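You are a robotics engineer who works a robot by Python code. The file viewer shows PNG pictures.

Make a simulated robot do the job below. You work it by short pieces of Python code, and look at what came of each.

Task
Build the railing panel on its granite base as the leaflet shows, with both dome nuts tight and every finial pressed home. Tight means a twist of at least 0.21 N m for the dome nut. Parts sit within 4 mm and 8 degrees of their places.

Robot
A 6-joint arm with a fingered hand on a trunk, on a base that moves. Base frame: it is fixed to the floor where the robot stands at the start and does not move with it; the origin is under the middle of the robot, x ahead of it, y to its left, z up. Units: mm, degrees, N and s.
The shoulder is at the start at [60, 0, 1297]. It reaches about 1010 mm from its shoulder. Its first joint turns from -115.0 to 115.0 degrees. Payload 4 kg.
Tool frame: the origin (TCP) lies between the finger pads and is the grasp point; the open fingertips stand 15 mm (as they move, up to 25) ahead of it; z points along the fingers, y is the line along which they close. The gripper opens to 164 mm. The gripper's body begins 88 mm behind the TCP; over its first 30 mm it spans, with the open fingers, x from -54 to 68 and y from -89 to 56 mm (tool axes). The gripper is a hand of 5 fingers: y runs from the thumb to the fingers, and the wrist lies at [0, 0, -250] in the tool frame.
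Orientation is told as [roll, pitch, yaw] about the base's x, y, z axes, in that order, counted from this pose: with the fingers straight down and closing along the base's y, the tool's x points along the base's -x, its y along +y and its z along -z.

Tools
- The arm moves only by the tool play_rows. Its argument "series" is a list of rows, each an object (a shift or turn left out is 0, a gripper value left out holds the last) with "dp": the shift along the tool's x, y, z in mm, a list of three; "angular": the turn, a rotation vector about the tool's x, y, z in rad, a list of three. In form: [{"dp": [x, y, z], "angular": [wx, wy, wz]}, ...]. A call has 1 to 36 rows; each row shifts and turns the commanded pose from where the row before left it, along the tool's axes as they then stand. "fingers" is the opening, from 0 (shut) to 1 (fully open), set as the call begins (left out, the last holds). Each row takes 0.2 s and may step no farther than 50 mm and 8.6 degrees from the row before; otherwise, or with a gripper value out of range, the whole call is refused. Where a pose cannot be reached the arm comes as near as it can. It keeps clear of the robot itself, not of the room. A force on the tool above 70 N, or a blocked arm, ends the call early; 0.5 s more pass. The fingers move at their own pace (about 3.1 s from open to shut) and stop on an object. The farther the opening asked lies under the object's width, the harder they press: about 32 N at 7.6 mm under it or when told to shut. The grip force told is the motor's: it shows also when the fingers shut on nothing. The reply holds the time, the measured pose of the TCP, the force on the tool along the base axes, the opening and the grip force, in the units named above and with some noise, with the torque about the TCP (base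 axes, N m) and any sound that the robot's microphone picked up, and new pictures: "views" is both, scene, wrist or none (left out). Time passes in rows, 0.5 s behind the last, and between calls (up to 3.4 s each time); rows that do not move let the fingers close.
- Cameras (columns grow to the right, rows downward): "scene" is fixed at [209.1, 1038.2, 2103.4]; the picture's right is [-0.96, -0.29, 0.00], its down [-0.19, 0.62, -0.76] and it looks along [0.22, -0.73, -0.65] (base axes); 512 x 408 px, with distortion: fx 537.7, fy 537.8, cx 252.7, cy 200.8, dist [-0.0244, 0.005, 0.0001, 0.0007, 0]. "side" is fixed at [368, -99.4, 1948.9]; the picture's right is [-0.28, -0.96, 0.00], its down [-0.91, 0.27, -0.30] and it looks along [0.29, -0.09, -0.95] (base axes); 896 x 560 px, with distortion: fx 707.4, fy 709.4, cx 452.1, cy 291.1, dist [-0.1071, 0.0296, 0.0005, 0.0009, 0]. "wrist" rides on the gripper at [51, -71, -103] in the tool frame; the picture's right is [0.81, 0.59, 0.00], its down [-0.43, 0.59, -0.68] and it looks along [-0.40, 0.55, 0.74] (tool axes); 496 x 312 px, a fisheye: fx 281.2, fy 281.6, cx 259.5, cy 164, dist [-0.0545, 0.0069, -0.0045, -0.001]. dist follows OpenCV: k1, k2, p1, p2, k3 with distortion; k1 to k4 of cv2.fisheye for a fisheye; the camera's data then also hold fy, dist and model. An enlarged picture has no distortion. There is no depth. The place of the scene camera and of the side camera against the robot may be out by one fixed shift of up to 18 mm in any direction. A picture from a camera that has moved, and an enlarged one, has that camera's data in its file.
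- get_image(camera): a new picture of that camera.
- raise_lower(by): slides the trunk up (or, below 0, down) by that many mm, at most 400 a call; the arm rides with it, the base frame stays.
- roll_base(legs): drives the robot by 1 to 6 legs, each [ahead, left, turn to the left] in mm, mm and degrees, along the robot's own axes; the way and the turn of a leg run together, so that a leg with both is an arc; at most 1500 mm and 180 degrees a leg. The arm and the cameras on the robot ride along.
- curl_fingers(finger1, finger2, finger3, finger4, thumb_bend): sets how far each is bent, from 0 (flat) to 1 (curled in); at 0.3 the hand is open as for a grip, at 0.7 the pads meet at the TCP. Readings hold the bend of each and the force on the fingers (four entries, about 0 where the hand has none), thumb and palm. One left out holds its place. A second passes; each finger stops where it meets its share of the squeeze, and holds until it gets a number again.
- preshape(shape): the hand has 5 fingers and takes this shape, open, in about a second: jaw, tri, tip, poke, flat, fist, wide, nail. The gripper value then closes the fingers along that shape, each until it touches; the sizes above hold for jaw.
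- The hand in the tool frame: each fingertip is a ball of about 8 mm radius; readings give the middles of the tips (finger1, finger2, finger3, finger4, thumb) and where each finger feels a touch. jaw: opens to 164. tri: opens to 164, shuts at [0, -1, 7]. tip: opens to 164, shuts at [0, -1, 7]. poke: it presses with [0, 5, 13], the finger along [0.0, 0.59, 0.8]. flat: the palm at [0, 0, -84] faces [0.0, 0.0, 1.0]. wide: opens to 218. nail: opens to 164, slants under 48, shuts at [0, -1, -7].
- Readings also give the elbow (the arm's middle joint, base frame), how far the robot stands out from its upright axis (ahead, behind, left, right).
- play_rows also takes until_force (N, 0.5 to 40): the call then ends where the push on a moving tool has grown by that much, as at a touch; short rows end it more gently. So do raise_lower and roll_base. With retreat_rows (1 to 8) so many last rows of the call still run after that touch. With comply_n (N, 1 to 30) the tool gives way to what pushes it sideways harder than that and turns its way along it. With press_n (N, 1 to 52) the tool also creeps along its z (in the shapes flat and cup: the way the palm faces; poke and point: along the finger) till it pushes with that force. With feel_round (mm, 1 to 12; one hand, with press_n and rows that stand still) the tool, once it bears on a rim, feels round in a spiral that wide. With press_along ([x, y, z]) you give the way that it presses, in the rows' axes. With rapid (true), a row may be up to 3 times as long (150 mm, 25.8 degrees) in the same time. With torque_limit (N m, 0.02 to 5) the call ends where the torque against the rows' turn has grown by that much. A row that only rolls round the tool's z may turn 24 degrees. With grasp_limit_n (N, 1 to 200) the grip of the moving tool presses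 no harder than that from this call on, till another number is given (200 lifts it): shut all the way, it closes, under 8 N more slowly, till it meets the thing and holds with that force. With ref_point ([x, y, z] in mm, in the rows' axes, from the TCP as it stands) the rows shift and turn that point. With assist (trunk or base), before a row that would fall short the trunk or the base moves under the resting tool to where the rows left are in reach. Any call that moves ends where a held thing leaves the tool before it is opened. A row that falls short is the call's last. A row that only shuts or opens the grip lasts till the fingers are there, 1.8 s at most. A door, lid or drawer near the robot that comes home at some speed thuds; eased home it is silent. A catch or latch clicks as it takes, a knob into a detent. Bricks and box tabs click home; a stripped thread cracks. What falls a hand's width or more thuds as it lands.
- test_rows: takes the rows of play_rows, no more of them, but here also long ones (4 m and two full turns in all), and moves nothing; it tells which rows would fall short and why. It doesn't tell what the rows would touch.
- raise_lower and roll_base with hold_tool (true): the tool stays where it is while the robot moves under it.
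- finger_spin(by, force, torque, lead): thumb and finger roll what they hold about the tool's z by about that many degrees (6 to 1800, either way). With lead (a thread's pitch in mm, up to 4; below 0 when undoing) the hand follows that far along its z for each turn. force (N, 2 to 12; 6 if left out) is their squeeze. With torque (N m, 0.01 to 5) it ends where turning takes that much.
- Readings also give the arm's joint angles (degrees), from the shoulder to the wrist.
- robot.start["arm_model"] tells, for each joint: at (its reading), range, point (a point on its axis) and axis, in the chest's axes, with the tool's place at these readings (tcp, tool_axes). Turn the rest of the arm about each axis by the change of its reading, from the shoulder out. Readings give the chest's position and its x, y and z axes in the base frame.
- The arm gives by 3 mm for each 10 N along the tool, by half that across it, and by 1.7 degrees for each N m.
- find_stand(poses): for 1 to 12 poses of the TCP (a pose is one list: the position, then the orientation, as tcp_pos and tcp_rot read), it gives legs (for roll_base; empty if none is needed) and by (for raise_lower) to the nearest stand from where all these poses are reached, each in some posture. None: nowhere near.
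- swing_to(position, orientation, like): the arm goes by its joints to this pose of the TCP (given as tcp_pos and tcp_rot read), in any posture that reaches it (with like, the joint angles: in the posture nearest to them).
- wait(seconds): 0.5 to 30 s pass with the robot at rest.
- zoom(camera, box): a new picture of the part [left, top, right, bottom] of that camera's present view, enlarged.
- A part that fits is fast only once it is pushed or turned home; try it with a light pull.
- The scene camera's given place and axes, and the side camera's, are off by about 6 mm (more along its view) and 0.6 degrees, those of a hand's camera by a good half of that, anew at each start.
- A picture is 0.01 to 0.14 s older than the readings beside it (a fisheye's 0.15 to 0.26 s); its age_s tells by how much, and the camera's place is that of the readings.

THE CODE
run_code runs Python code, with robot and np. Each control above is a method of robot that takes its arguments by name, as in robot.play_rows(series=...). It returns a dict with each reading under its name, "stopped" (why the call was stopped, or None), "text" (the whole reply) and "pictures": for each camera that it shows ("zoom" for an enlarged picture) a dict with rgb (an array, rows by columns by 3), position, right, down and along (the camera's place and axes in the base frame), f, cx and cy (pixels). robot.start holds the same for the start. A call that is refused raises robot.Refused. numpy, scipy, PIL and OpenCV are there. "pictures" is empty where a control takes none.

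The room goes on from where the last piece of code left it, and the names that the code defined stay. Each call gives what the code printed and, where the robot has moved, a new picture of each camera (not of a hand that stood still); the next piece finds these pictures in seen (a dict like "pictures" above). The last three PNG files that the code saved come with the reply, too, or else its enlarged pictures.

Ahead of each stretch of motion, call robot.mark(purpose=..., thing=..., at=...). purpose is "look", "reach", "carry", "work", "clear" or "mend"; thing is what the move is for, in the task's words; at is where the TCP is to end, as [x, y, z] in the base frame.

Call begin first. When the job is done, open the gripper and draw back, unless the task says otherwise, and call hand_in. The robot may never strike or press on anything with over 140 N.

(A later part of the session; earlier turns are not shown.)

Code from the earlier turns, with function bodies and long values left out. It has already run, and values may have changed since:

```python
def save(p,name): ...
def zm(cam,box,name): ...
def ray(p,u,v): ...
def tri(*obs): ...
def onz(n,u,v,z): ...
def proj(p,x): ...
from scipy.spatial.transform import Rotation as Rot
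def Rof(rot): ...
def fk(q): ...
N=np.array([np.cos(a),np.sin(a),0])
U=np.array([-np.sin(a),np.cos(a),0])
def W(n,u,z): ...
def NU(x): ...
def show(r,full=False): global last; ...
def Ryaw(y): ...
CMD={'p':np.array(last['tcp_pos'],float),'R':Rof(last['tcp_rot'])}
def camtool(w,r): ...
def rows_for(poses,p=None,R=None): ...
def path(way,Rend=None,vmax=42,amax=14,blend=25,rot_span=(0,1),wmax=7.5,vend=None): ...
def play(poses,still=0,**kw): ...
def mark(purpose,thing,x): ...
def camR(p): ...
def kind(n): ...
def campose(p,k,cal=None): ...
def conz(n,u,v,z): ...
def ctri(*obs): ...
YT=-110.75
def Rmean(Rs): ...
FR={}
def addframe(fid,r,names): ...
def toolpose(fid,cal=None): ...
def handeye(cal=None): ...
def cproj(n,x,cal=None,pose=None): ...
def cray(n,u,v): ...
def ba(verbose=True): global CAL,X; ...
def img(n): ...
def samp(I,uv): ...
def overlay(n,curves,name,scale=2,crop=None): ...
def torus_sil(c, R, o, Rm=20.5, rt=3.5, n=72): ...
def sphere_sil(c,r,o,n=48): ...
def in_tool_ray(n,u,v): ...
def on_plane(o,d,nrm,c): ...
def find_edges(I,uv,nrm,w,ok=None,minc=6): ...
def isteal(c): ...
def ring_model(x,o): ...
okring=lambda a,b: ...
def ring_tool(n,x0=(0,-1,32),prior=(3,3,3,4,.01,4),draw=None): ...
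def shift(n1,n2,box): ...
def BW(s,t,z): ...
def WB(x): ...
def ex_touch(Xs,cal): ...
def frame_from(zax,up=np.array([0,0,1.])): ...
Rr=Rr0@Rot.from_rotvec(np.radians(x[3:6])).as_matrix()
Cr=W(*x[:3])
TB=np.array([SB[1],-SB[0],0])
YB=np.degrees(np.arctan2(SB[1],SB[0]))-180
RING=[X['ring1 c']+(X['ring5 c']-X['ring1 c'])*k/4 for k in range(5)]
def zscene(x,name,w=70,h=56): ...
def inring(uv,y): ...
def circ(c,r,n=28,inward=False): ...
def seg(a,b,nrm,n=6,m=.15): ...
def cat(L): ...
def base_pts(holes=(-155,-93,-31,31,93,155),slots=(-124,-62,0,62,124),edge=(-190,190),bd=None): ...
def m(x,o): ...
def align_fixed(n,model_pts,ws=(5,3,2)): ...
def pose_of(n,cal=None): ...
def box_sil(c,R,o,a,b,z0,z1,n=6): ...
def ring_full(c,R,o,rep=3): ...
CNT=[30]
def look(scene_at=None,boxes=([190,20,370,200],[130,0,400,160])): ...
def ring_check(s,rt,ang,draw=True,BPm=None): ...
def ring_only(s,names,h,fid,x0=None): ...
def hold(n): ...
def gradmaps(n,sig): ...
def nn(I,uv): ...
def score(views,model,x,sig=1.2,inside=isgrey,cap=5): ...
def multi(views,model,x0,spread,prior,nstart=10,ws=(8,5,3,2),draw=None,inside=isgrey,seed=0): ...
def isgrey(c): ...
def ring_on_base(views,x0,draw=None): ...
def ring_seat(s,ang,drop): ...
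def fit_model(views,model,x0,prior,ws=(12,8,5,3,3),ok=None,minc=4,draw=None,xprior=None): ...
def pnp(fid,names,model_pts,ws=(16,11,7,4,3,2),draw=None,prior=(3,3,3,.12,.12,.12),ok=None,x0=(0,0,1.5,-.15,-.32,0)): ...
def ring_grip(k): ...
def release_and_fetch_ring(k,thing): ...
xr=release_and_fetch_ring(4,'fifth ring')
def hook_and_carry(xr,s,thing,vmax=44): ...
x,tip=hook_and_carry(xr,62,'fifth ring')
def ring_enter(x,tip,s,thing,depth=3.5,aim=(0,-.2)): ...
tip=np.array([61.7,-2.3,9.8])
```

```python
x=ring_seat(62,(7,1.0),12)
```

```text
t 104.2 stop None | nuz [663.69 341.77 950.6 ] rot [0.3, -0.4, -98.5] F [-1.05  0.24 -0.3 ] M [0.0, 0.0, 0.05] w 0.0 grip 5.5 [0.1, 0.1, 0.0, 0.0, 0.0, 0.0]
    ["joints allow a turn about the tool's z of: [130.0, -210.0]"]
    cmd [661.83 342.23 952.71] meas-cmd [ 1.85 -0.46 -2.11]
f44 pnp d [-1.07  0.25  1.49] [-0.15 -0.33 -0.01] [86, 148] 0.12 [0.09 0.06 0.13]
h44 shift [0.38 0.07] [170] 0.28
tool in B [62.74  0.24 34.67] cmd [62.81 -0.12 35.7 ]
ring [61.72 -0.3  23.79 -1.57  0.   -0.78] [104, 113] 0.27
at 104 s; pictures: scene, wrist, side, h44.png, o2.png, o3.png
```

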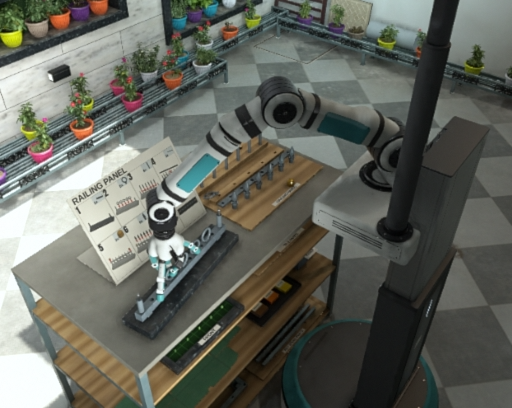

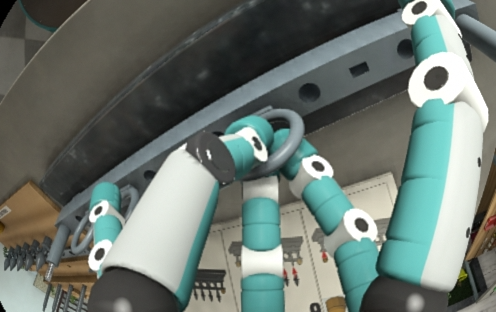

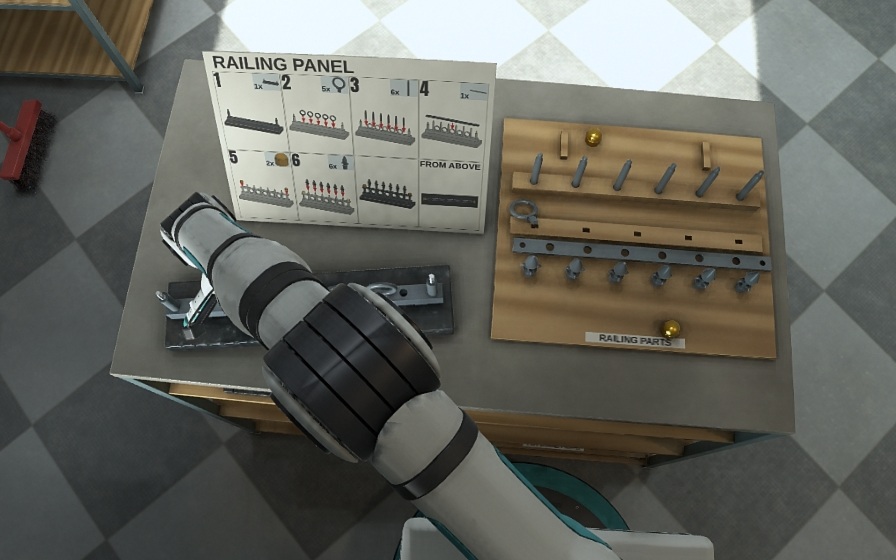

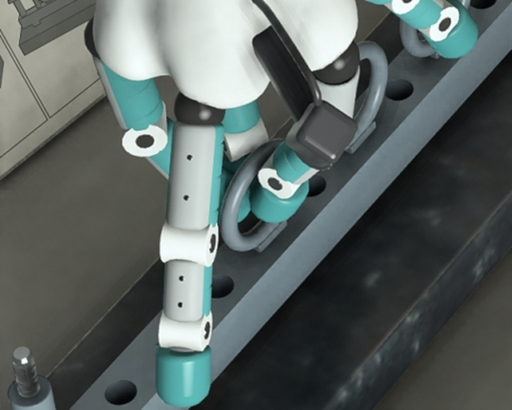

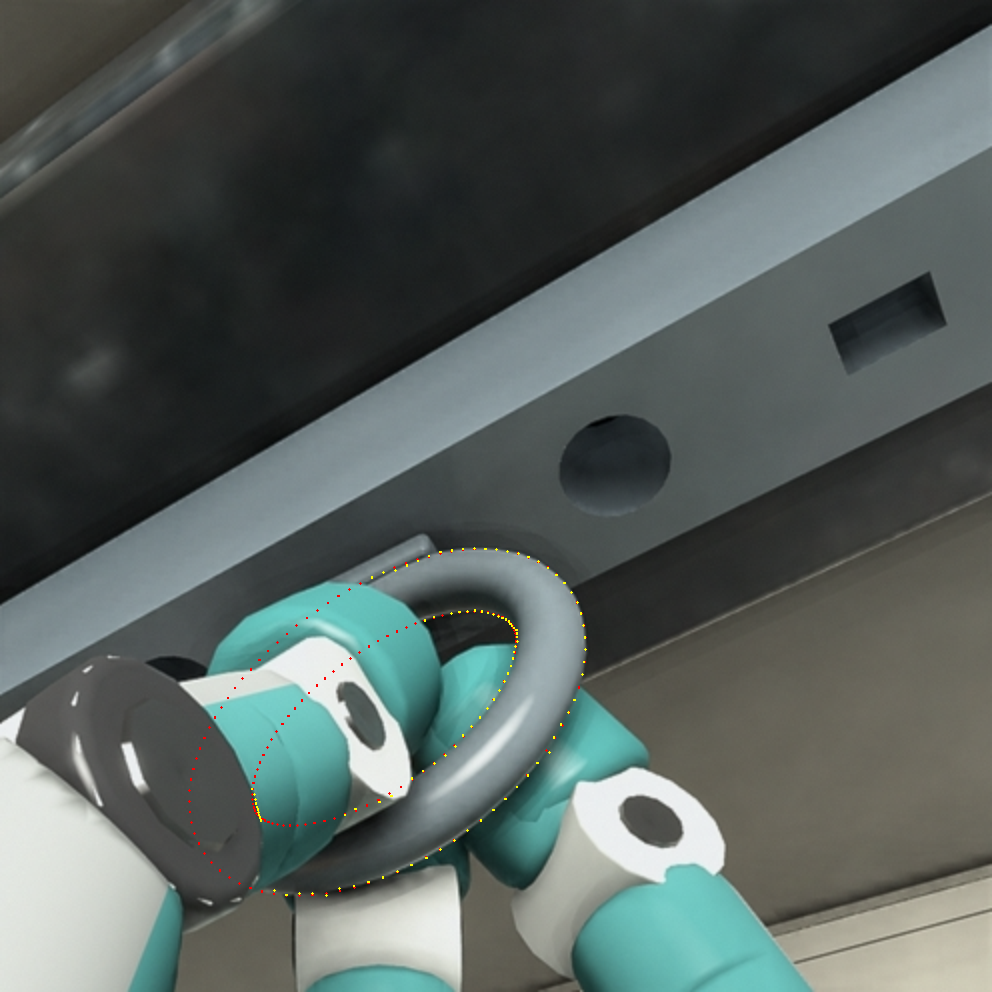

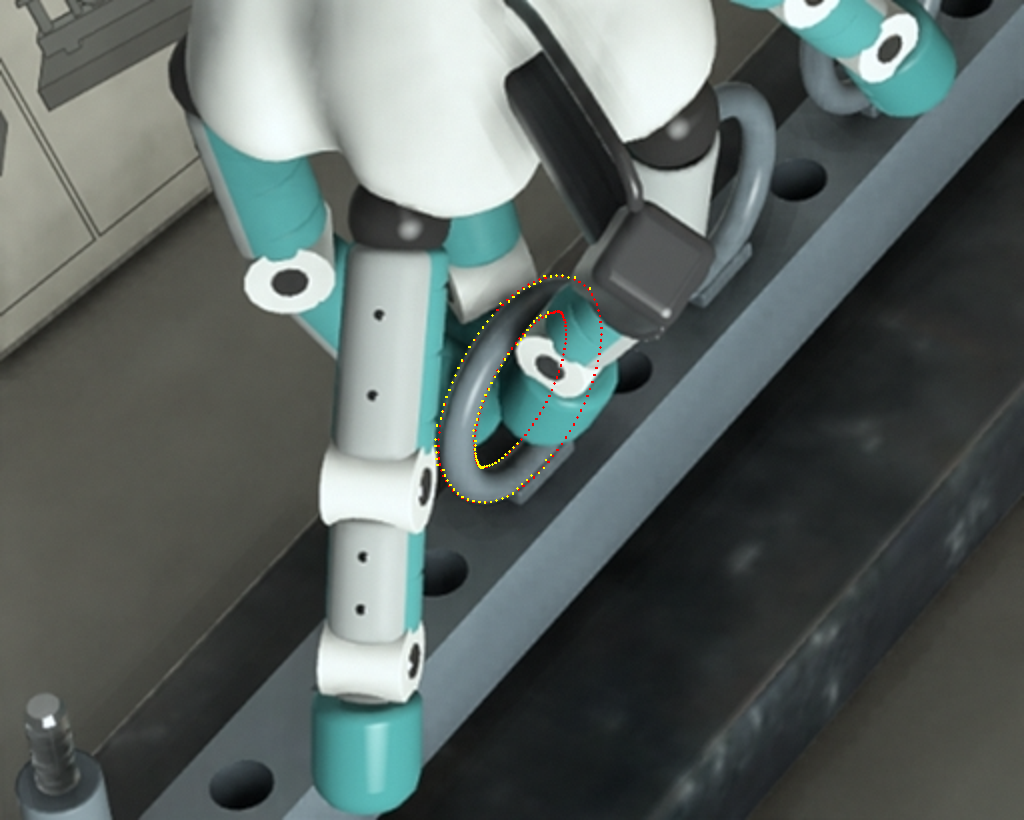

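```python
p0=CMD['p'].copy(); mark('clear','ring',p0+[0,0,70])
r=play(hold(1)+[(p0+1.0*TB+[0,0,1],CMD['R'])],fingers=0.17)
hov=W(815,-95,1010); mark('mend','fallen ring',hov)
p0=CMD['p'].copy()
r=play(path([p0+[0,0,70],W(760,150,1030),hov],Ryaw(YT),vmax=46,amax=12,blend=[35,80],rot_span=(.15,.85)))
r=show(robot.preshape(shape='nail')); print(r['fingertips'])
r=play([],still=1,fingers=0.14,views='wrist'); print(r['fingertips'],r['bend'])
fid,names,h=look(CMD['p']+[0,0,25],boxes=([130,0,400,160],[170,60,370,260]))
```

```text
t 105.7 stop None | nuz [663.64 343.03 952.3 ] rot [0.3, -0.4, -98.5] F [-0.55 -0.53  0.5 ] M [0.04, -0.01, 0.01] w 27.0 grip 0.0 [0.0, 0.1, 0.0, 0.1, 0.1, 0.0]
    ["joints allow a turn about the tool's z of: [130.0, -210.0]"]
    cmd [662.83 342.36 953.71] meas-cmd [ 0.82  0.67 -1.41]
t 109.2 stop None | nuz [ 816.92  -96.01 1006.3 ] rot [0.3, -0.2, -110.9] F [-0.08 -0.35  0.  ] M [0.0, 0.02, 0.01] w 26.8 grip 0.0 [0.1, 0.0, 0.0, 0.0, 0.1, 0.1]
    ["joints allow a turn about the tool's z of: [160.0, -170.0]"]
    cmd [ 815.  -95. 1010.] meas-cmd [ 1.92 -1.01 -3.7 ]
t 110.1 stop None | nuz [ 816.94  -95.79 1006.5 ] rot [0.4, -0.2, -110.9] F [-0.19 -0.92 -1.3 ] M [-0.02, -0.01, 0.0] w 155.8 grip 0.2 [0.1, 0.0, 0.0, 0.0, 0.0, 0.0]
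[[113.0, -36.9, -12.2], [52.5, 71.4, 8.1], [-51.3, 70.7, 8.2], [-113.0, -37.0, -10.9], [-0.1, -89.5, 7.1]]
t 113.6 stop None | nuz [ 816.94  -95.79 1006.5 ] rot [0.4, -0.2, -110.9] F [-0.02  0.63  0.6 ] M [-0.02, 0.01, -0.02] w 24.0 grip 0.0 [0.0, 0.0, 0.0, 0.0, 0.0, 0.0]
    ['mean force: [-0.1, 0.07, -0.06]', "joints allow a turn about the tool's z of: [160.0, -170.0]"]
    cmd [ 815.  -95. 1010.] meas-cmd [ 1.94 -0.79 -3.5 ]
[[109.3, -35.6, -8.0], [9.6, 13.6, -7.7], [-9.9, 13.5, -8.4], [-111.3, -35.6, -9.2], [-0.1, -20.1, -8.9]] [0.08, 0.72, 0.72, 0.0, 0.58]
at 114 s; pictures: scene, wrist, side, w45_0.png, w45_1.png, h45.png
```

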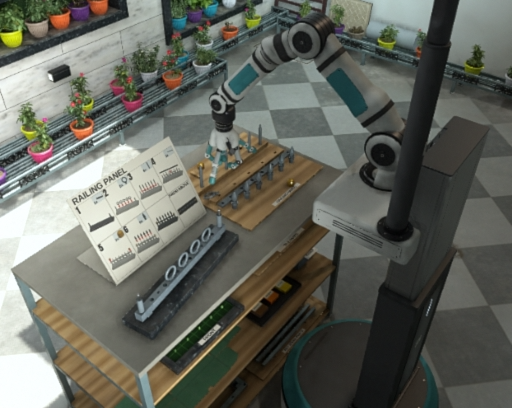

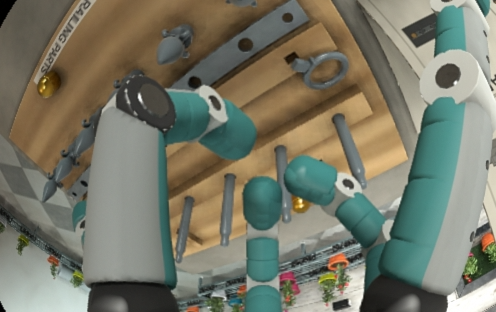

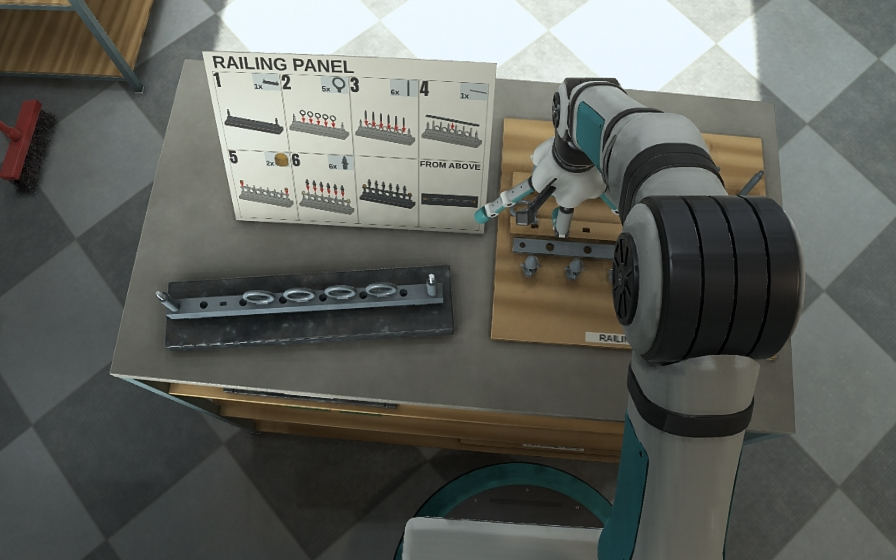

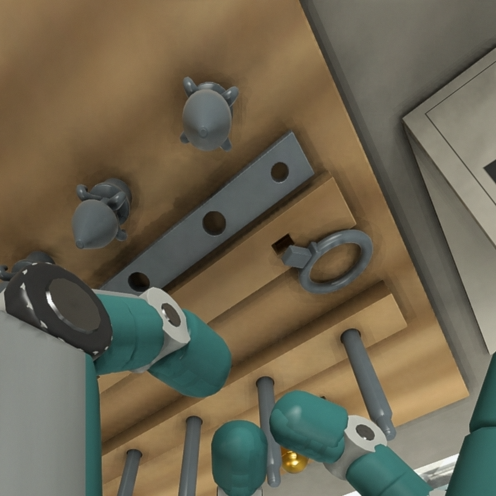

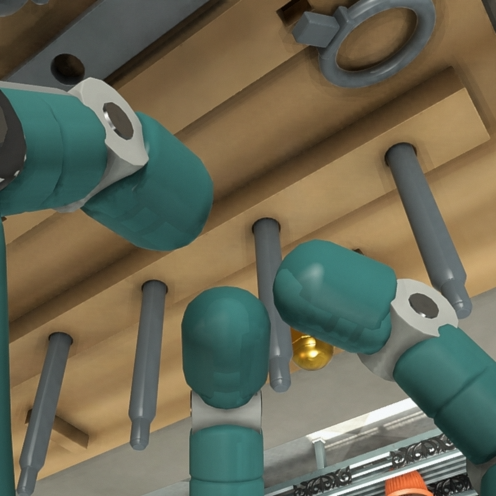

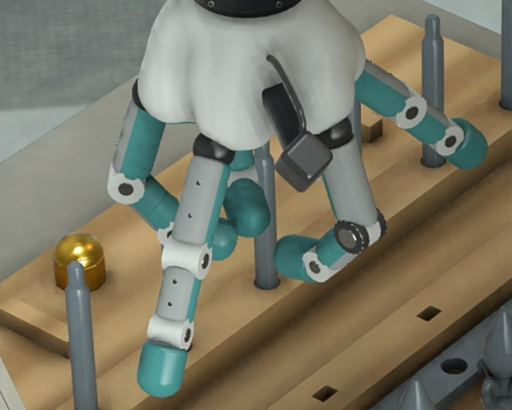

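```python
def az(a): a=np.radians(a); return np.cos(a)*N+np.sin(a)*U
R_push=Rot.from_rotvec(np.cross([0,0,1.],az(85))*np.radians(35)).as_matrix()@Ryaw(YT-23)
F1=np.array([110.5,-36,-9.]); print('finger 1 from TCP',NU(R_push@F1),'z axis',NU(R_push[:,2]))
def hand_pts(p,R,tips):
    L=[]
    for i,a in enumerate([-18,54,126,198,270]):
        e=np.array([np.cos(np.radians(a)),np.sin(np.radians(a)),0]); mcp=47*e+[0,0,-92]; tip=np.array(tips[i]); rr=tip@e
        if rr>80: ch=[mcp,tip]
        else: ch=[mcp,(48+.25*rr)*e+[0,0,-40],tip+17*e+[0,0,-11],tip]
        for a_,b_ in zip(ch[:-1],ch[1:]): L+=[(a_+(b_-a_)*t,11) for t in np.linspace(0,1,10)]
        L.append((42*e+[0,0,-108],20))
    L+=[(np.array([51,-71,-103.]),18),(np.array([0,0,-130.]),48),(np.array([0,0,-180.]),48),(np.array([0,0,-240.]),55)]
    return np.array([p+R@q for q,r_ in L]),np.array([r_ for q,r_ in L])
def cyl_d(Pn,c,r,z1): 
    dr=np.hypot(Pn[:,0]-c[0],Pn[:,1]-c[1])-r; dz=Pn[:,2]-z1; return np.where((dr>0)&(dz>0),np.hypot(dr,dz),np.maximum(dr,dz))
LF0=np.array([825.,0,851]); LFv=np.array([977-825,0,1113-851.]); LFl=np.linalg.norm(LFv); LFv/=LFl
OBST={f'picket{k+1}':((913,-69.3-70*k),5.5,972) for k in range(6)}; OBST.update({f'finial{k+1}':((758-.3*k,-69.2-70*k),14,933) for k in range(6)})
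OBST['postR']=((697.6,81.7),8,986); OBST['postL']=((643.6,478),8,986)
def clearance(p,R,tips,skip=(),top=3):
    Pw,rr=hand_pts(p,R,tips); Pn=np.array([NU(q) for q in Pw]); out={}
    for k,(c,r_,z1) in OBST.items():
        if k not in skip: out[k]=(cyl_d(Pn,c,r_,z1)-rr).min()
    q=Pn-LF0; a=np.clip(q@LFv,0,LFl); cl=LF0+np.outer(a,LFv); cl[:,1]=np.clip(Pn[:,1],6,435); out['leaflet']=(np.linalg.norm(Pn-cl,axis=1)-rr-3).min()
    return [(k,round(float(v),1)) for k,v in sorted(out.items(),key=lambda t:t[1])[:top]]
for tipw in (W(864,-55,905),W(864,-55,884),W(838,-72,884),W(811,-89,884)):
    print(NU(tipw),clearance(tipw-R_push@F1,R_push,last['fingertips']))
tgt=W(864.5,-54.5,905)-R_push@F1; print(NU(tgt))
ps=path([tgt],R_push,amax=8,wmax=6); print(len(ps),robot.test_rows(series=rows_for(ps))['text'])
print([clearance(p,R,last['fingertips'],top=1) for p,R in ps])
```

```text
finger 1 from TCP [  8.96  99.96 -59.29] z axis [-0.05 -0.57 -0.82]
[864. -55. 905.] [('picket2', 3.5), ('picket1', 33.8), ('picket3', 45.8)]
[864. -55. 884.] [('picket2', -0.8), ('picket1', 27.2), ('picket3', 39.0)]
[838. -72. 884.] [('picket2', 14.9), ('finial2', 20.4), ('finial1', 40.1)]
[811. -89. 884.] [('finial2', 13.5), ('finial3', 19.9), ('finial1', 32.0)]
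[ 855.54 -154.46  964.29]
12 every row is in reach
fingertips at the last pose, as now bent (base frame): [[791.0, -357.0, 903.0], [766.0, -446.0, 967.0], [753.0, -457.0, 978.0], [653.0, -481.0, 1026.0], [735.0, -429.0, 967.0]]
[[('picket1', 74.3)], [('picket1', 71.3)], [('picket1', 66.8)], [('picket1', 60.7)], [('picket1', 53.4)], [('picket1', 45.9)], [('leaflet', 35.2)], [('picket2', 24.8)], [('picket2', 15.9)], [('picket2', 9.2)], [('picket2', 5.0)], [('picket2', 3.3)]]
at 114 s; pictures: scene, wrist, side
```

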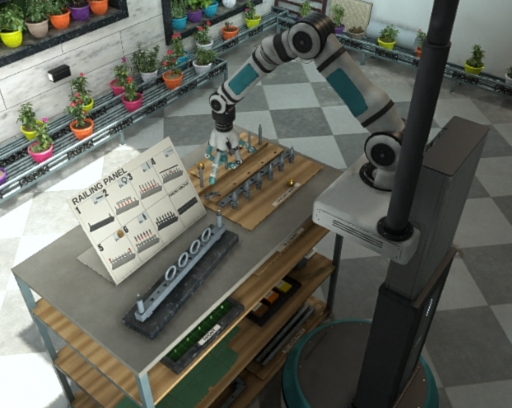

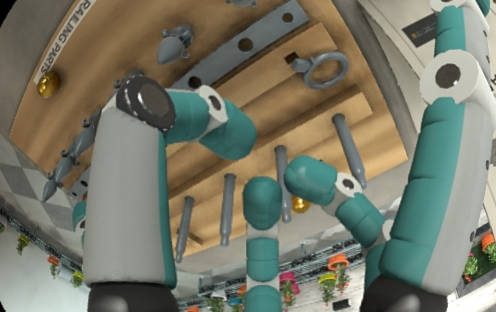

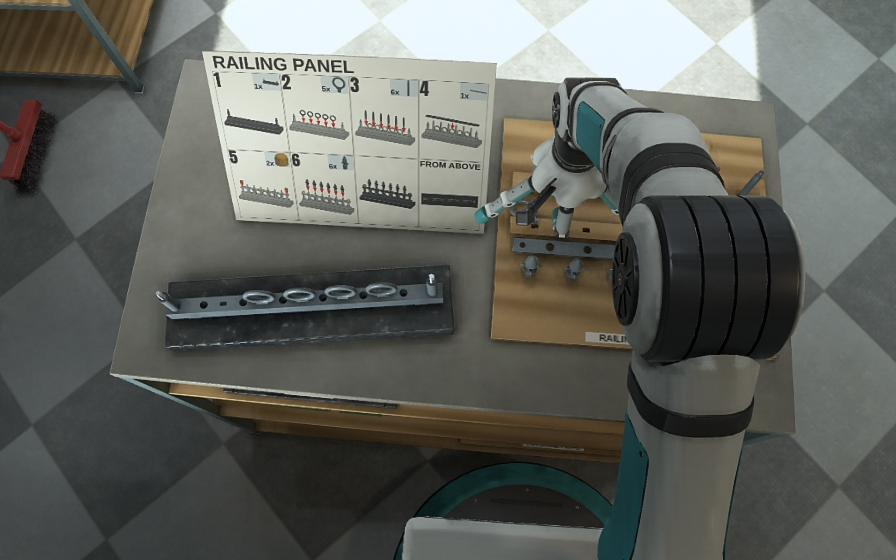

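```python
tipsN=last['fingertips']
for a in (70,76,82):
    for tl in (35,42,48):
        Rp=Rot.from_rotvec(np.cross([0,0,1.],az(a))*np.radians(tl)).as_matrix()@Ryaw(YT+a-108)
        print(a,tl,[clearance(t-Rp@F1,Rp,tipsN,top=1)[0] for t in (W(864,-55,905),W(864,-55,884),W(838,-72,884),W(811,-89,884))])
```

```text
70 35 [('picket2', 14.5), ('picket2', 9.0), ('finial2', 9.4), ('finial2', 7.1)]
70 42 [('picket2', 20.4), ('picket2', 10.5), ('finial2', 19.7), ('finial2', 14.6)]
70 48 [('picket2', 26.5), ('picket2', 15.9), ('finial2', 28.7), ('finial2', 21.8)]
76 35 [('picket2', 9.9), ('picket2', 2.8), ('finial2', 12.7), ('finial2', 9.2)]
76 42 [('picket2', 17.3), ('picket2', 8.2), ('finial2', 22.2), ('finial2', 16.3)]
76 48 [('picket2', 23.8), ('picket2', 14.9), ('picket2', 24.0), ('finial2', 22.9)]
82 35 [('picket2', 5.7), ('picket2', -0.1), ('finial2', 17.7), ('finial2', 11.7)]
82 42 [('picket2', 13.6), ('picket2', 7.1), ('picket2', 17.9), ('finial2', 18.1)]
82 48 [('picket2', 20.5), ('picket2', 13.3), ('picket2', 20.6), ('finial2', 24.2)]
at 114 s; pictures: none, as the robot has not moved
```

```python
R_push=Rot.from_rotvec(np.cross([0,0,1.],az(74))*np.radians(47)).as_matrix()@Ryaw(YT+74-108)
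tgt=W(864.5,-54.5,905)-R_push@F1; mark('mend','fallen ring',tgt-[0,0,21])
ps=path([tgt],R_push,amax=8,wmax=6); print(len(ps),robot.test_rows(series=rows_for(ps))['text'])
print([clearance(p,R,last['fingertips'],top=1) for p,R in ps])
r=play(ps,still=1); print(r['fingertips'],r['joint angles'])
tipw=np.array(r['tcp_pos'])+Rof(r['tcp_rot'])@np.array(r['fingertips'][0]); print(NU(tipw))
zscene(W(855,-60,890),'h46',50,40); zm('side',[480,165,600,240],'d46')
for n in ('h46','d46'): overlay(n,[cproj(n,sphere_sil(tipw,9,pose_of(n)[0]))[0],cproj(n,torus_sil(Cr,Rr,pose_of(n)[0])[0])[0]],'o_'+n+'.png',scale=2 if n[0]=='h' else 1)
```

```text
15 every row is in reach
fingertips at the last pose, as now bent (base frame): [[790.0, -357.0, 903.0], [758.0, -427.0, 984.0], [745.0, -434.0, 998.0], [649.0, -430.0, 1059.0], [730.0, -405.0, 984.0]]
[[('picket1', 74.8)], [('picket1', 73.2)], [('picket1', 70.7)], [('picket1', 67.2)], [('picket1', 62.7)], [('picket1', 57.6)], [('leaflet', 48.4)], [('leaflet', 37.4)], [('leaflet', 29.6)], [('leaflet', 27.4)], [('leaflet', 31.0)], [('picket2', 30.8)], [('picket2', 27.0)], [('picket2', 24.6)], [('picket2', 23.6)]]
t 117.0 stop None | nuz [ 842.68 -137.29  982.1 ] rot [18.9, -44.0, -152.6] F [-0.14  0.37  0.3 ] M [-0.04, 0.01, 0.04] w 22.7 grip 0.0 [0.0, 0.1, 0.0, 0.0, 0.0, 0.1]
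    ["joints allow a turn about the tool's z of: [100.0, -240.0]"]
    cmd [ 840.63 -136.96  983.86] meas-cmd [ 2.05 -0.33 -1.76]
[[113.4, -36.2, -10.7], [10.5, 15.6, -8.1], [-11.3, 15.8, -6.6], [-112.1, -36.5, -10.2], [-0.2, -19.0, -6.6]] [-15.7, 65.4, 0.0, 68.9, -39.6, 78.3, 70.1]
[868.5  -52.26 902.17]
at 117 s; pictures: scene, wrist, side, d46.png, o_h46.png, o_d46.png
```

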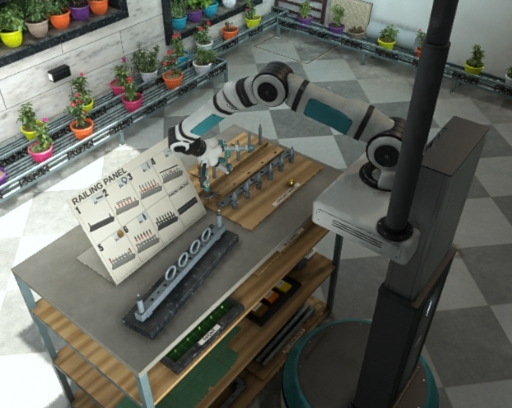

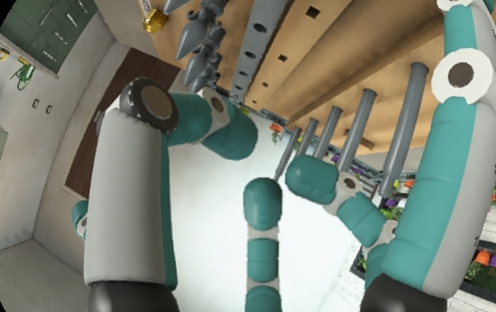

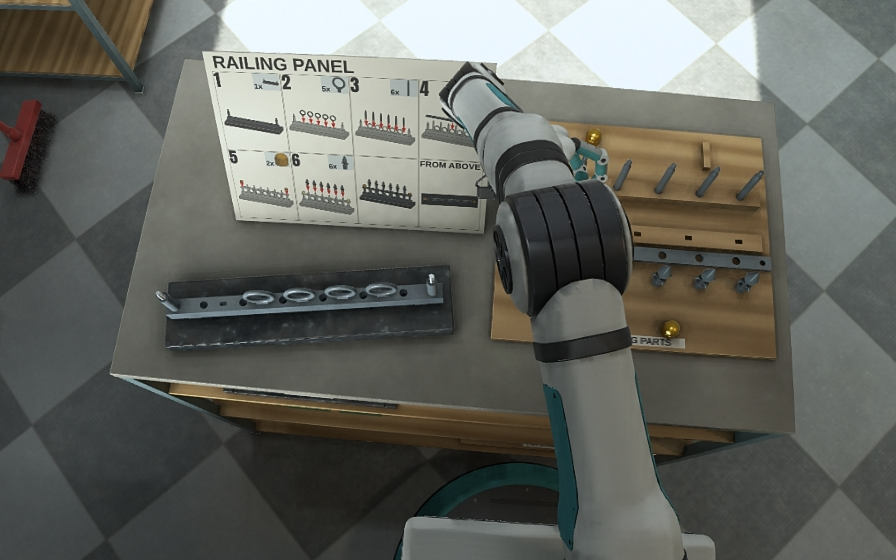

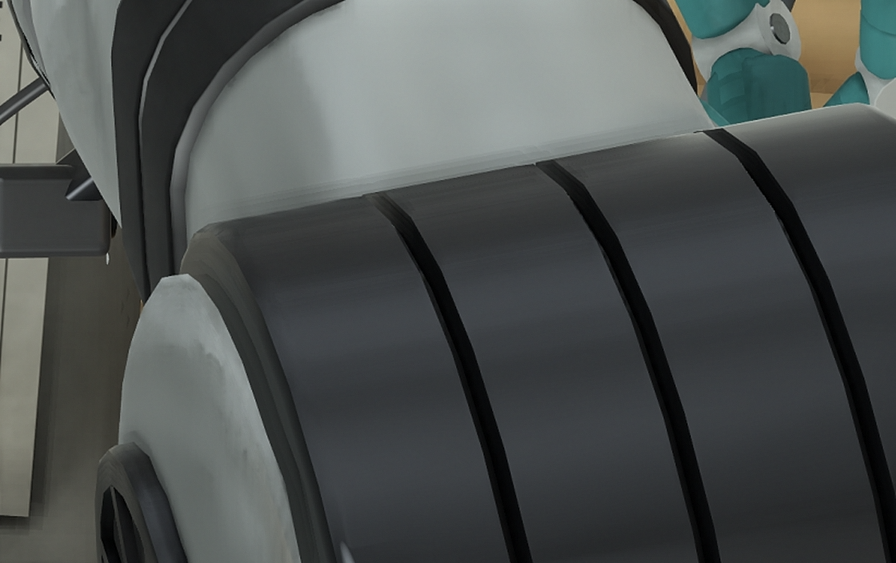

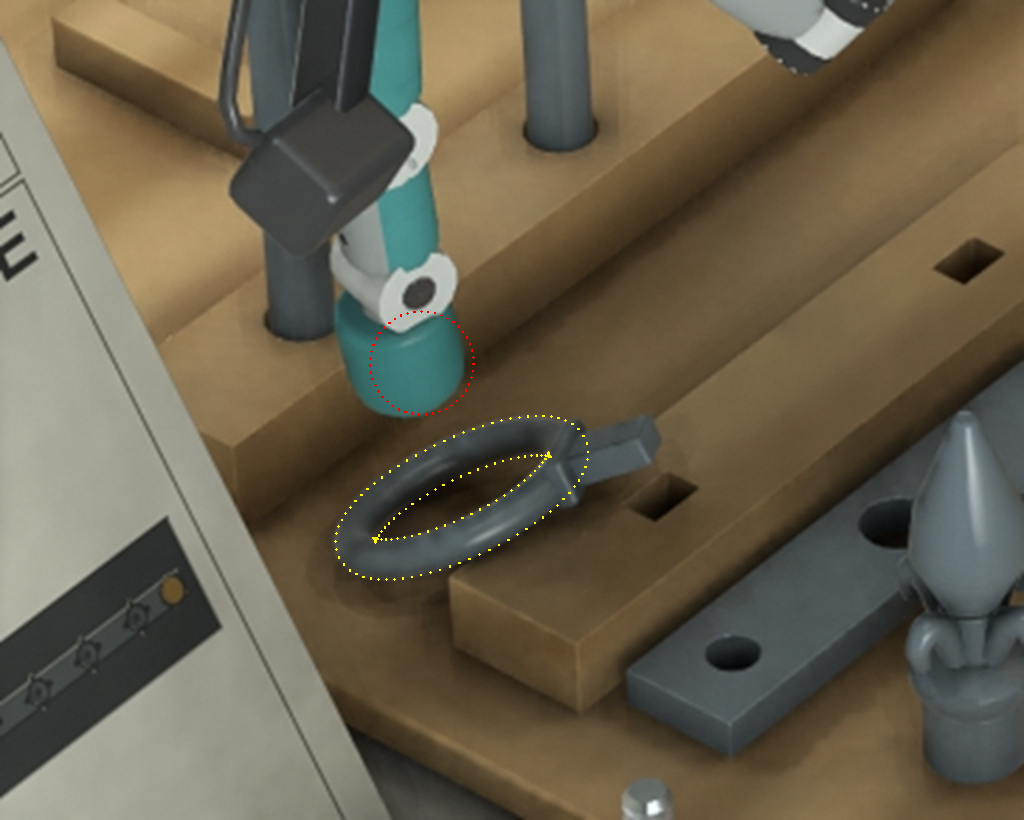

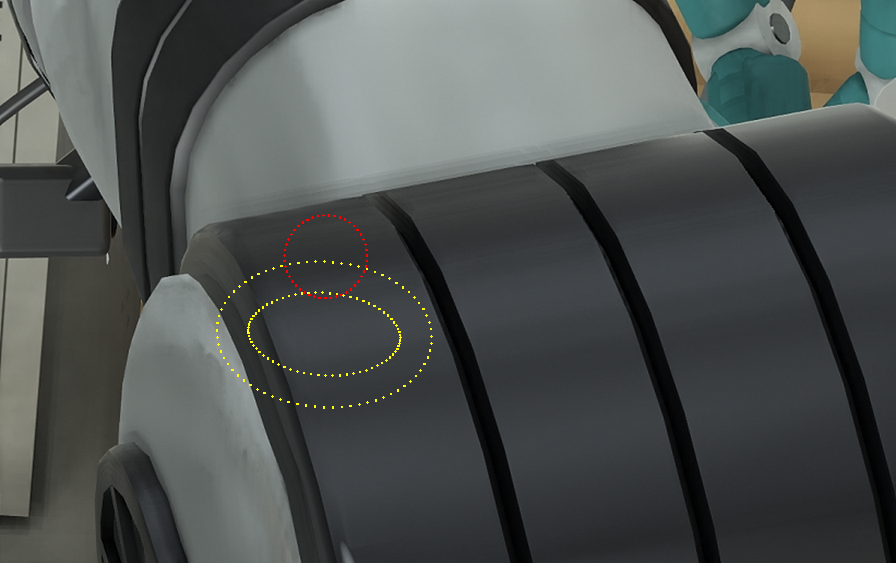

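```python
TIP0=W(870,-51,902.5); C0=CMD['p'].copy()
def cmd_for_tip(t): return C0+(t-TIP0)
mark('mend','fallen ring',cmd_for_tip(W(826,-79,884)))
r=play(path([cmd_for_tip(W(863,-55,884)),cmd_for_tip(W(826,-79,884))],amax=3,vmax=5,blend=4),still=1); print(r['fingertips'],r['joint angles'])
tipw=np.array(r['tcp_pos'])+Rof(r['tcp_rot'])@np.array(r['fingertips'][0]); print(NU(tipw))
zscene(W(835,-75,885),'h47',50,40)
n='h47'; overlay(n,[cproj(n,sphere_sil(tipw,9,pose_of(n)[0]))[0]],'o1.png')
```

```text
t 120.0 stop None | nuz [ 798.12 -164.83  962.9 ] rot [18.8, -43.8, -152.5] F [ 0.28  0.96 -0.3 ] M [0.01, -0.01, -0.02] w 22.7 grip 0.0 [0.2, 0.0, 0.0, 0.0, 0.1, 0.0]
    ["joints allow a turn about the tool's z of: [90.0, -240.0]"]
    cmd [ 796.63 -164.96  965.36] meas-cmd [ 1.49  0.13 -2.46]
[[113.0, -37.1, -10.6], [10.5, 15.6, -8.1], [-11.3, 15.8, -6.6], [-112.1, -36.5, -10.2], [-0.2, -19.0, -6.6]] [-14.2, 61.1, 0.0, 81.5, -41.9, 71.3, 74.9]
[823.02 -79.37 883.3 ]
at 120 s; pictures: scene, wrist, side, h47.png, o1.png
```

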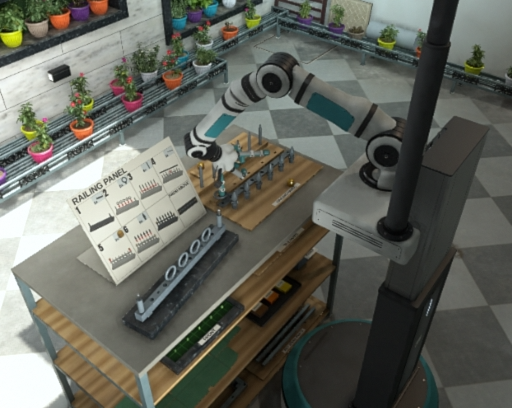

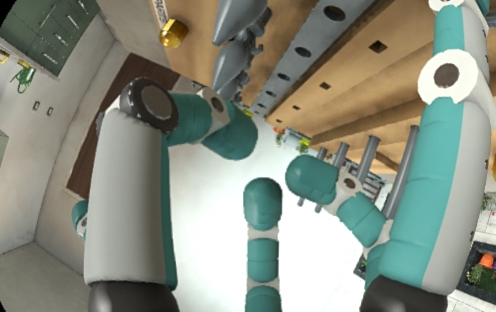

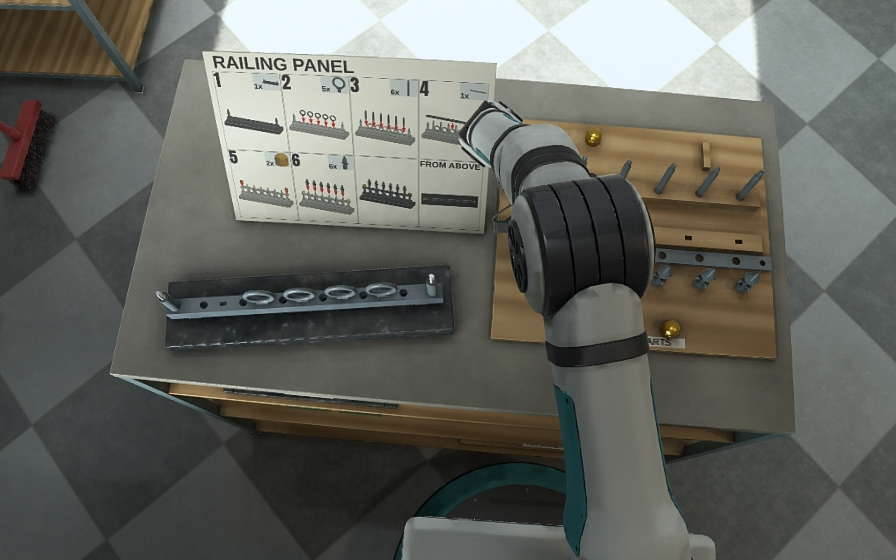

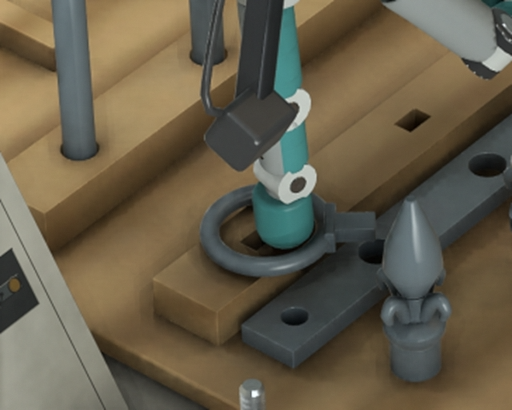

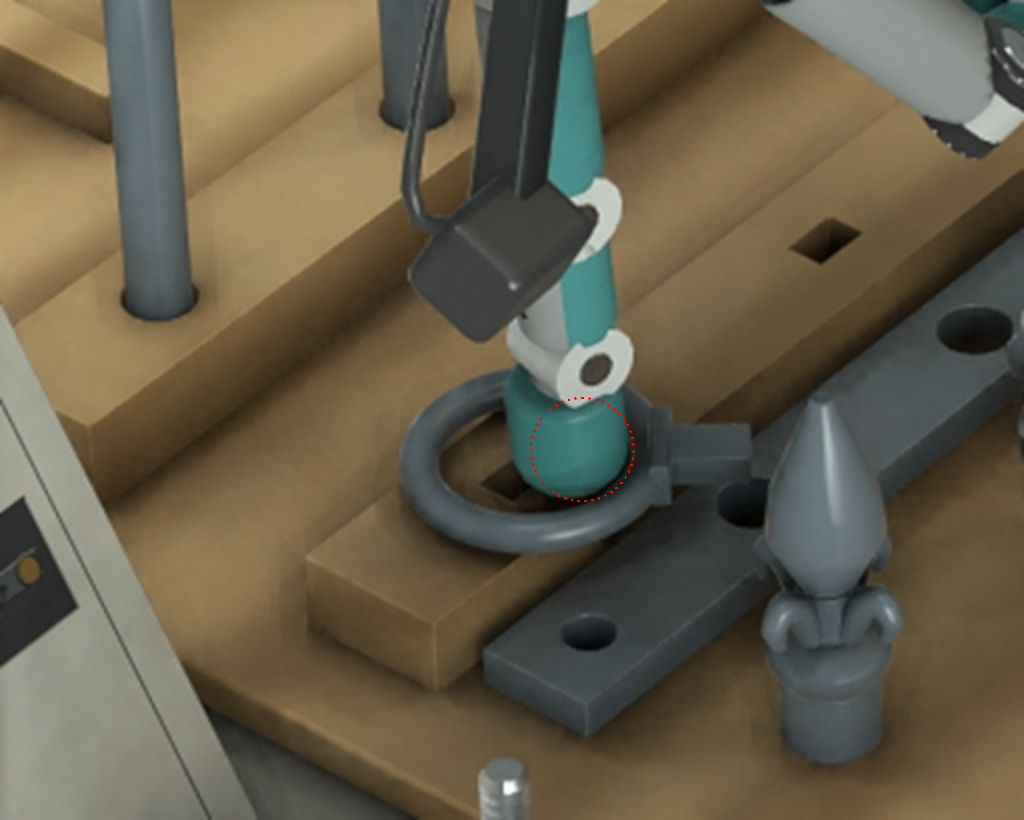

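```python
def lying(x):  # n,u,z, azimuth of the top, tilt about u (far side up), tilt about n
    zr=az(x[3]); R=np.array([np.cross([0,0,1.],zr),[0,0,1.],zr]).T
    return W(*x[:3]),Rot.from_rotvec(-U*np.radians(x[4])+N*np.radians(x[5])).as_matrix()@R
def lying_model(x,o):
    c,R=lying(x); return ring_full(c,R,o)
c=conz('h47',265,230,878.7); t=conz('h47',375,226,878.7); print(NU(c),NU(t))
a0=np.degrees(np.arctan2((c-t)@U,(c-t)@N))
x,i=multi(['h47'],lying_model,np.r_[NU(c),a0,0,0],[1.5,1.5,0,3,0,0],[3,3,.1,5,.3,.3],draw=['o1.png'],inside=isgrey); print(x,i)
c,R=lying(x); print('COM',NU(c-5.1*R[:,2]),'tab end',NU(c-38*R[:,2]))
```

```text
[831.87 -75.65 878.7 ] [ 802.74 -100.98  878.7 ]
[831.57 -76.54 878.7   39.59  -0.5   -0.26] {'n': [191], 'med': 0.27, 'sd': array([0.1 , 0.12, 0.1 , 0.38, 0.19, 0.22]), 'score': [np.float64(0.76), np.float64(0.76), np.float64(0.76), np.float64(0.76), np.float64(0.76)]}
COM [827.64 -79.79 878.75] tab end [ 802.29 -100.75  879.06]
at 120 s; pictures: o1.png
```

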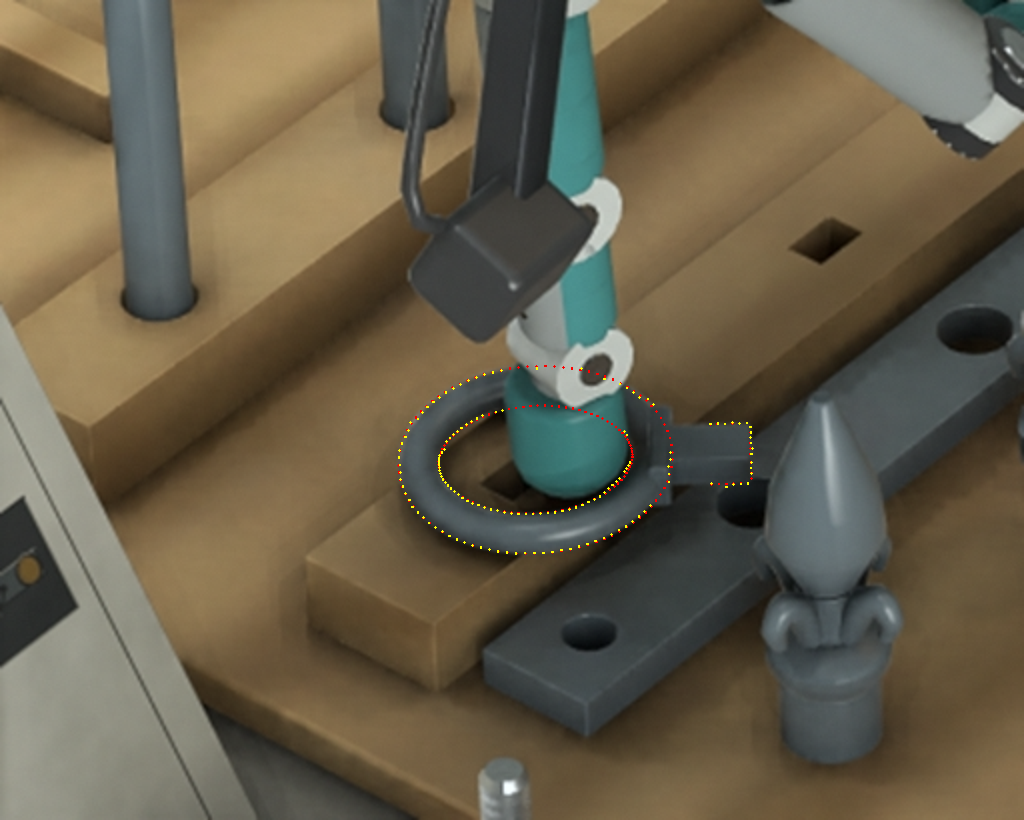

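```python
piv=W(839,-70,0)
def arcp(a,z=883.5): return piv+47.8*az(a)+[0,0,z]
way=[W(829,-80,899),arcp(243,899),arcp(243),arcp(228),arcp(213),arcp(199)]
print([clearance(t-R_push@np.array([113,-37,-10.6]),R_push,last['fingertips'],top=2) for t in way])
mark('mend','fallen ring',cmd_for_tip(way[-1]))
r=play(path([cmd_for_tip(t) for t in way],amax=3,vmax=6,blend=[5,5,2,6,6]),still=1); print(r['fingertips'][0])
tipw=np.array(r['tcp_pos'])+Rof(r['tcp_rot'])@np.array(r['fingertips'][0]); print(NU(tipw))
zscene(W(820,-72,880),'h48',50,40)
x,i=multi(['h48'],lying_model,[829,-70,878.7,5,0,0],[4,4,0,10,0,0],[3,3,.1,5,.3,.3],draw=['o1.png'],inside=isgrey); print(x,i)
c,R=lying(x); print('COM',NU(c-5.1*R[:,2]),'tab end',NU(c-38*R[:,2]))
```

```text
[[('picket2', 38.0), ('finial2', 38.4)], [('finial3', 38.4), ('finial2', 40.2)], [('finial3', 24.4), ('finial2', 27.0)], [('finial2', 24.3), ('finial3', 25.1)], [('finial2', 22.2), ('finial1', 22.7)], [('finial1', 13.9), ('finial2', 19.9)]]
t 124.0 stop None | nuz [ 764.69 -171.94  963.5 ] rot [18.8, -43.9, -152.5] F [-0.21  0.56 -0.2 ] M [0.02, 0.02, 0.04] w 22.7 grip 0.0 [0.0, 0.1, 0.1, 0.0, 0.0, 0.0]
    ["joints allow a turn about the tool's z of: [90.0, -250.0]"]
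    cmd [ 764.44 -171.52  964.86] meas-cmd [ 0.25 -0.42 -1.36]
[111.9, -36.6, -10.9]
[789.45 -87.21 884.84]
[833.16 -69.89 878.69  -0.76  -0.15   0.19] {'n': [208], 'med': 0.31, 'sd': array([0.1 , 0.11, 0.1 , 0.26, 0.17, 0.16]), 'score': [np.float64(0.83), np.float64(0.83), np.float64(0.83), np.float64(0.83), np.float64(0.83)]}
COM [828.06 -69.82 878.7 ] tab end [795.16 -69.38 878.79]
at 124 s; pictures: scene, wrist, side, h48.png, o1.png
```

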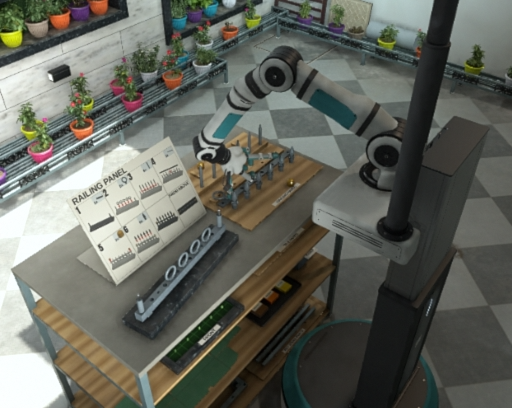

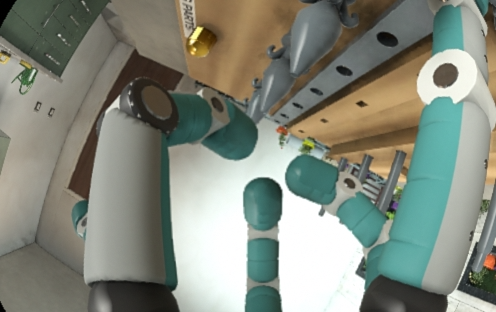

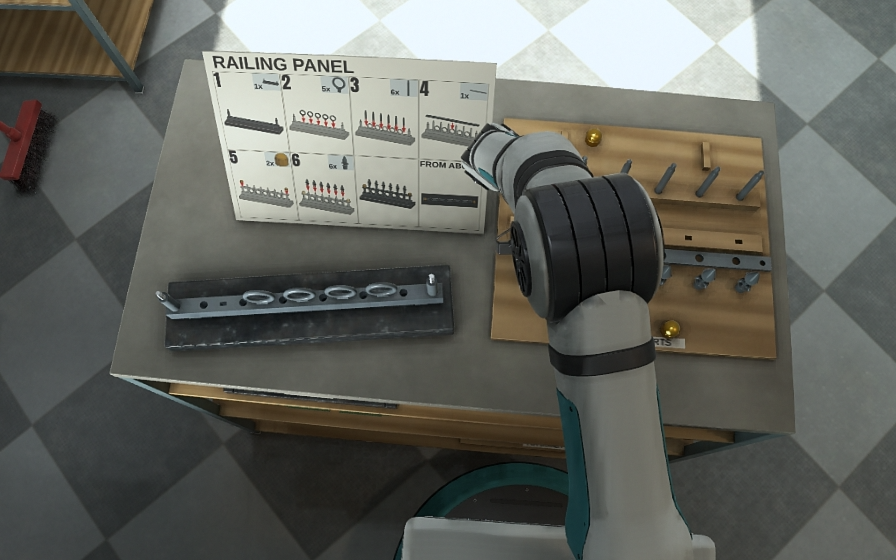

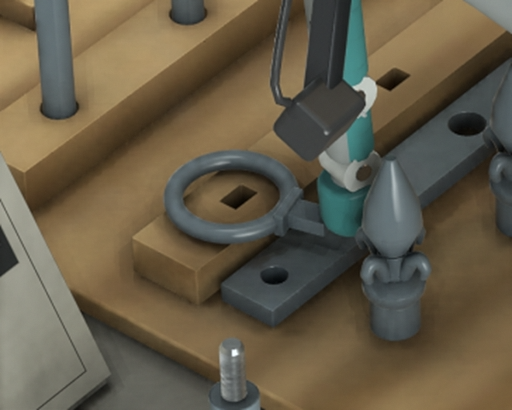

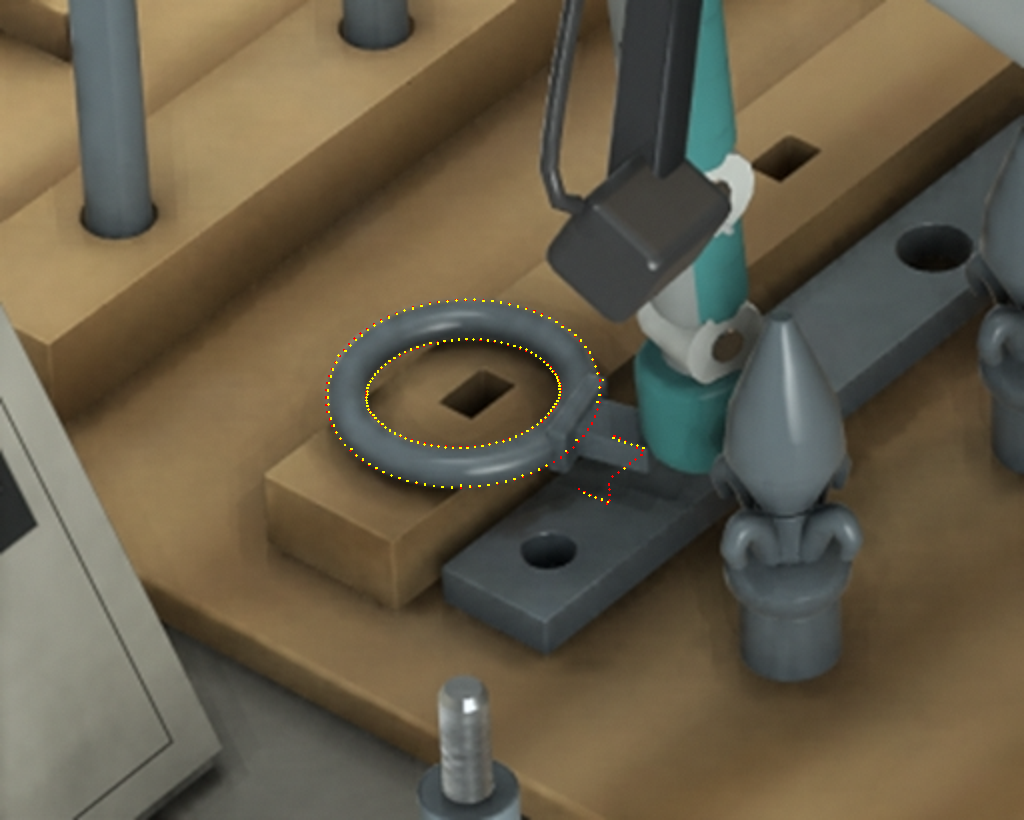

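```python
t=conz('h48',334,221,878.7); print(NU(t),np.degrees(np.arctan2((c-t)@U,(c-t)@N)))
way=[W(796,-88,899),W(833,-70.5,899),W(832,-70.5,883.7),W(814.5,-72,883.7)]
print([clearance(t-R_push@np.array([113,-37,-10.6]),R_push,last['fingertips'],top=2) for t in way])
mark('mend','fallen ring',cmd_for_tip(way[-1]))
r=play(path([cmd_for_tip(t) for t in way],amax=3,vmax=6,vend=1.5,blend=[6,6,2]),still=1); print(r['fingertips'][0])
tipw=np.array(r['tcp_pos'])+Rof(r['tcp_rot'])@np.array(r['fingertips'][0]); print(NU(tipw))
zscene(W(820,-72,880),'h49',50,40)
x,i=multi(['h49'],lying_model,[821,-71,879.5,16,10,0],[2,2,0,6,7,0],[3,3,.4,5,10,.5],draw=['o1.png'],inside=isgrey); print(x,i)
c,R=lying(x); print('COM',NU(c-5.1*R[:,2]),'tab end',NU(c-38*R[:,2]),'top',NU(c+20.5*R[:,2]))
```

```text
[795.86 -81.3  878.7 ] 17.00849164239374
[[('finial1', 17.1), ('finial2', 35.5)], [('picket2', 35.2), ('finial2', 39.4)], [('finial2', 24.8), ('picket2', 31.0)], [('finial2', 20.0), ('finial1', 31.5)]]
t 127.7 stop None | nuz [ 785.41 -158.28  964.  ] rot [18.8, -43.9, -152.5] F [ 0.64  0.56 -0.2 ] M [-0.02, -0.01, 0.0] w 22.7 grip 0.2 [0.1, 0.0, 0.0, 0.0, 0.1, 0.0]
    ["joints allow a turn about the tool's z of: [90.0, -240.0]"]
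    cmd [ 785.13 -157.96  965.06] meas-cmd [ 0.27 -0.32 -1.06]
[110.4, -36.1, -8.9]
[809.48 -75.99 885.14]
[817.21 -71.62 879.27  18.3   15.3    0.26] {'n': [203], 'med': 0.34, 'sd': array([0.32, 0.36, 0.39, 0.34, 0.29, 0.25]), 'score': [np.float64(0.77), np.float64(0.77), np.float64(0.77), np.float64(0.77), np.float64(0.76)]}
COM [812.54 -73.21 877.98] tab end [782.41 -83.53 869.7 ] top [835.97 -65.19 884.43]
at 128 s; pictures: scene, wrist, side, h49.png, o1.png
```

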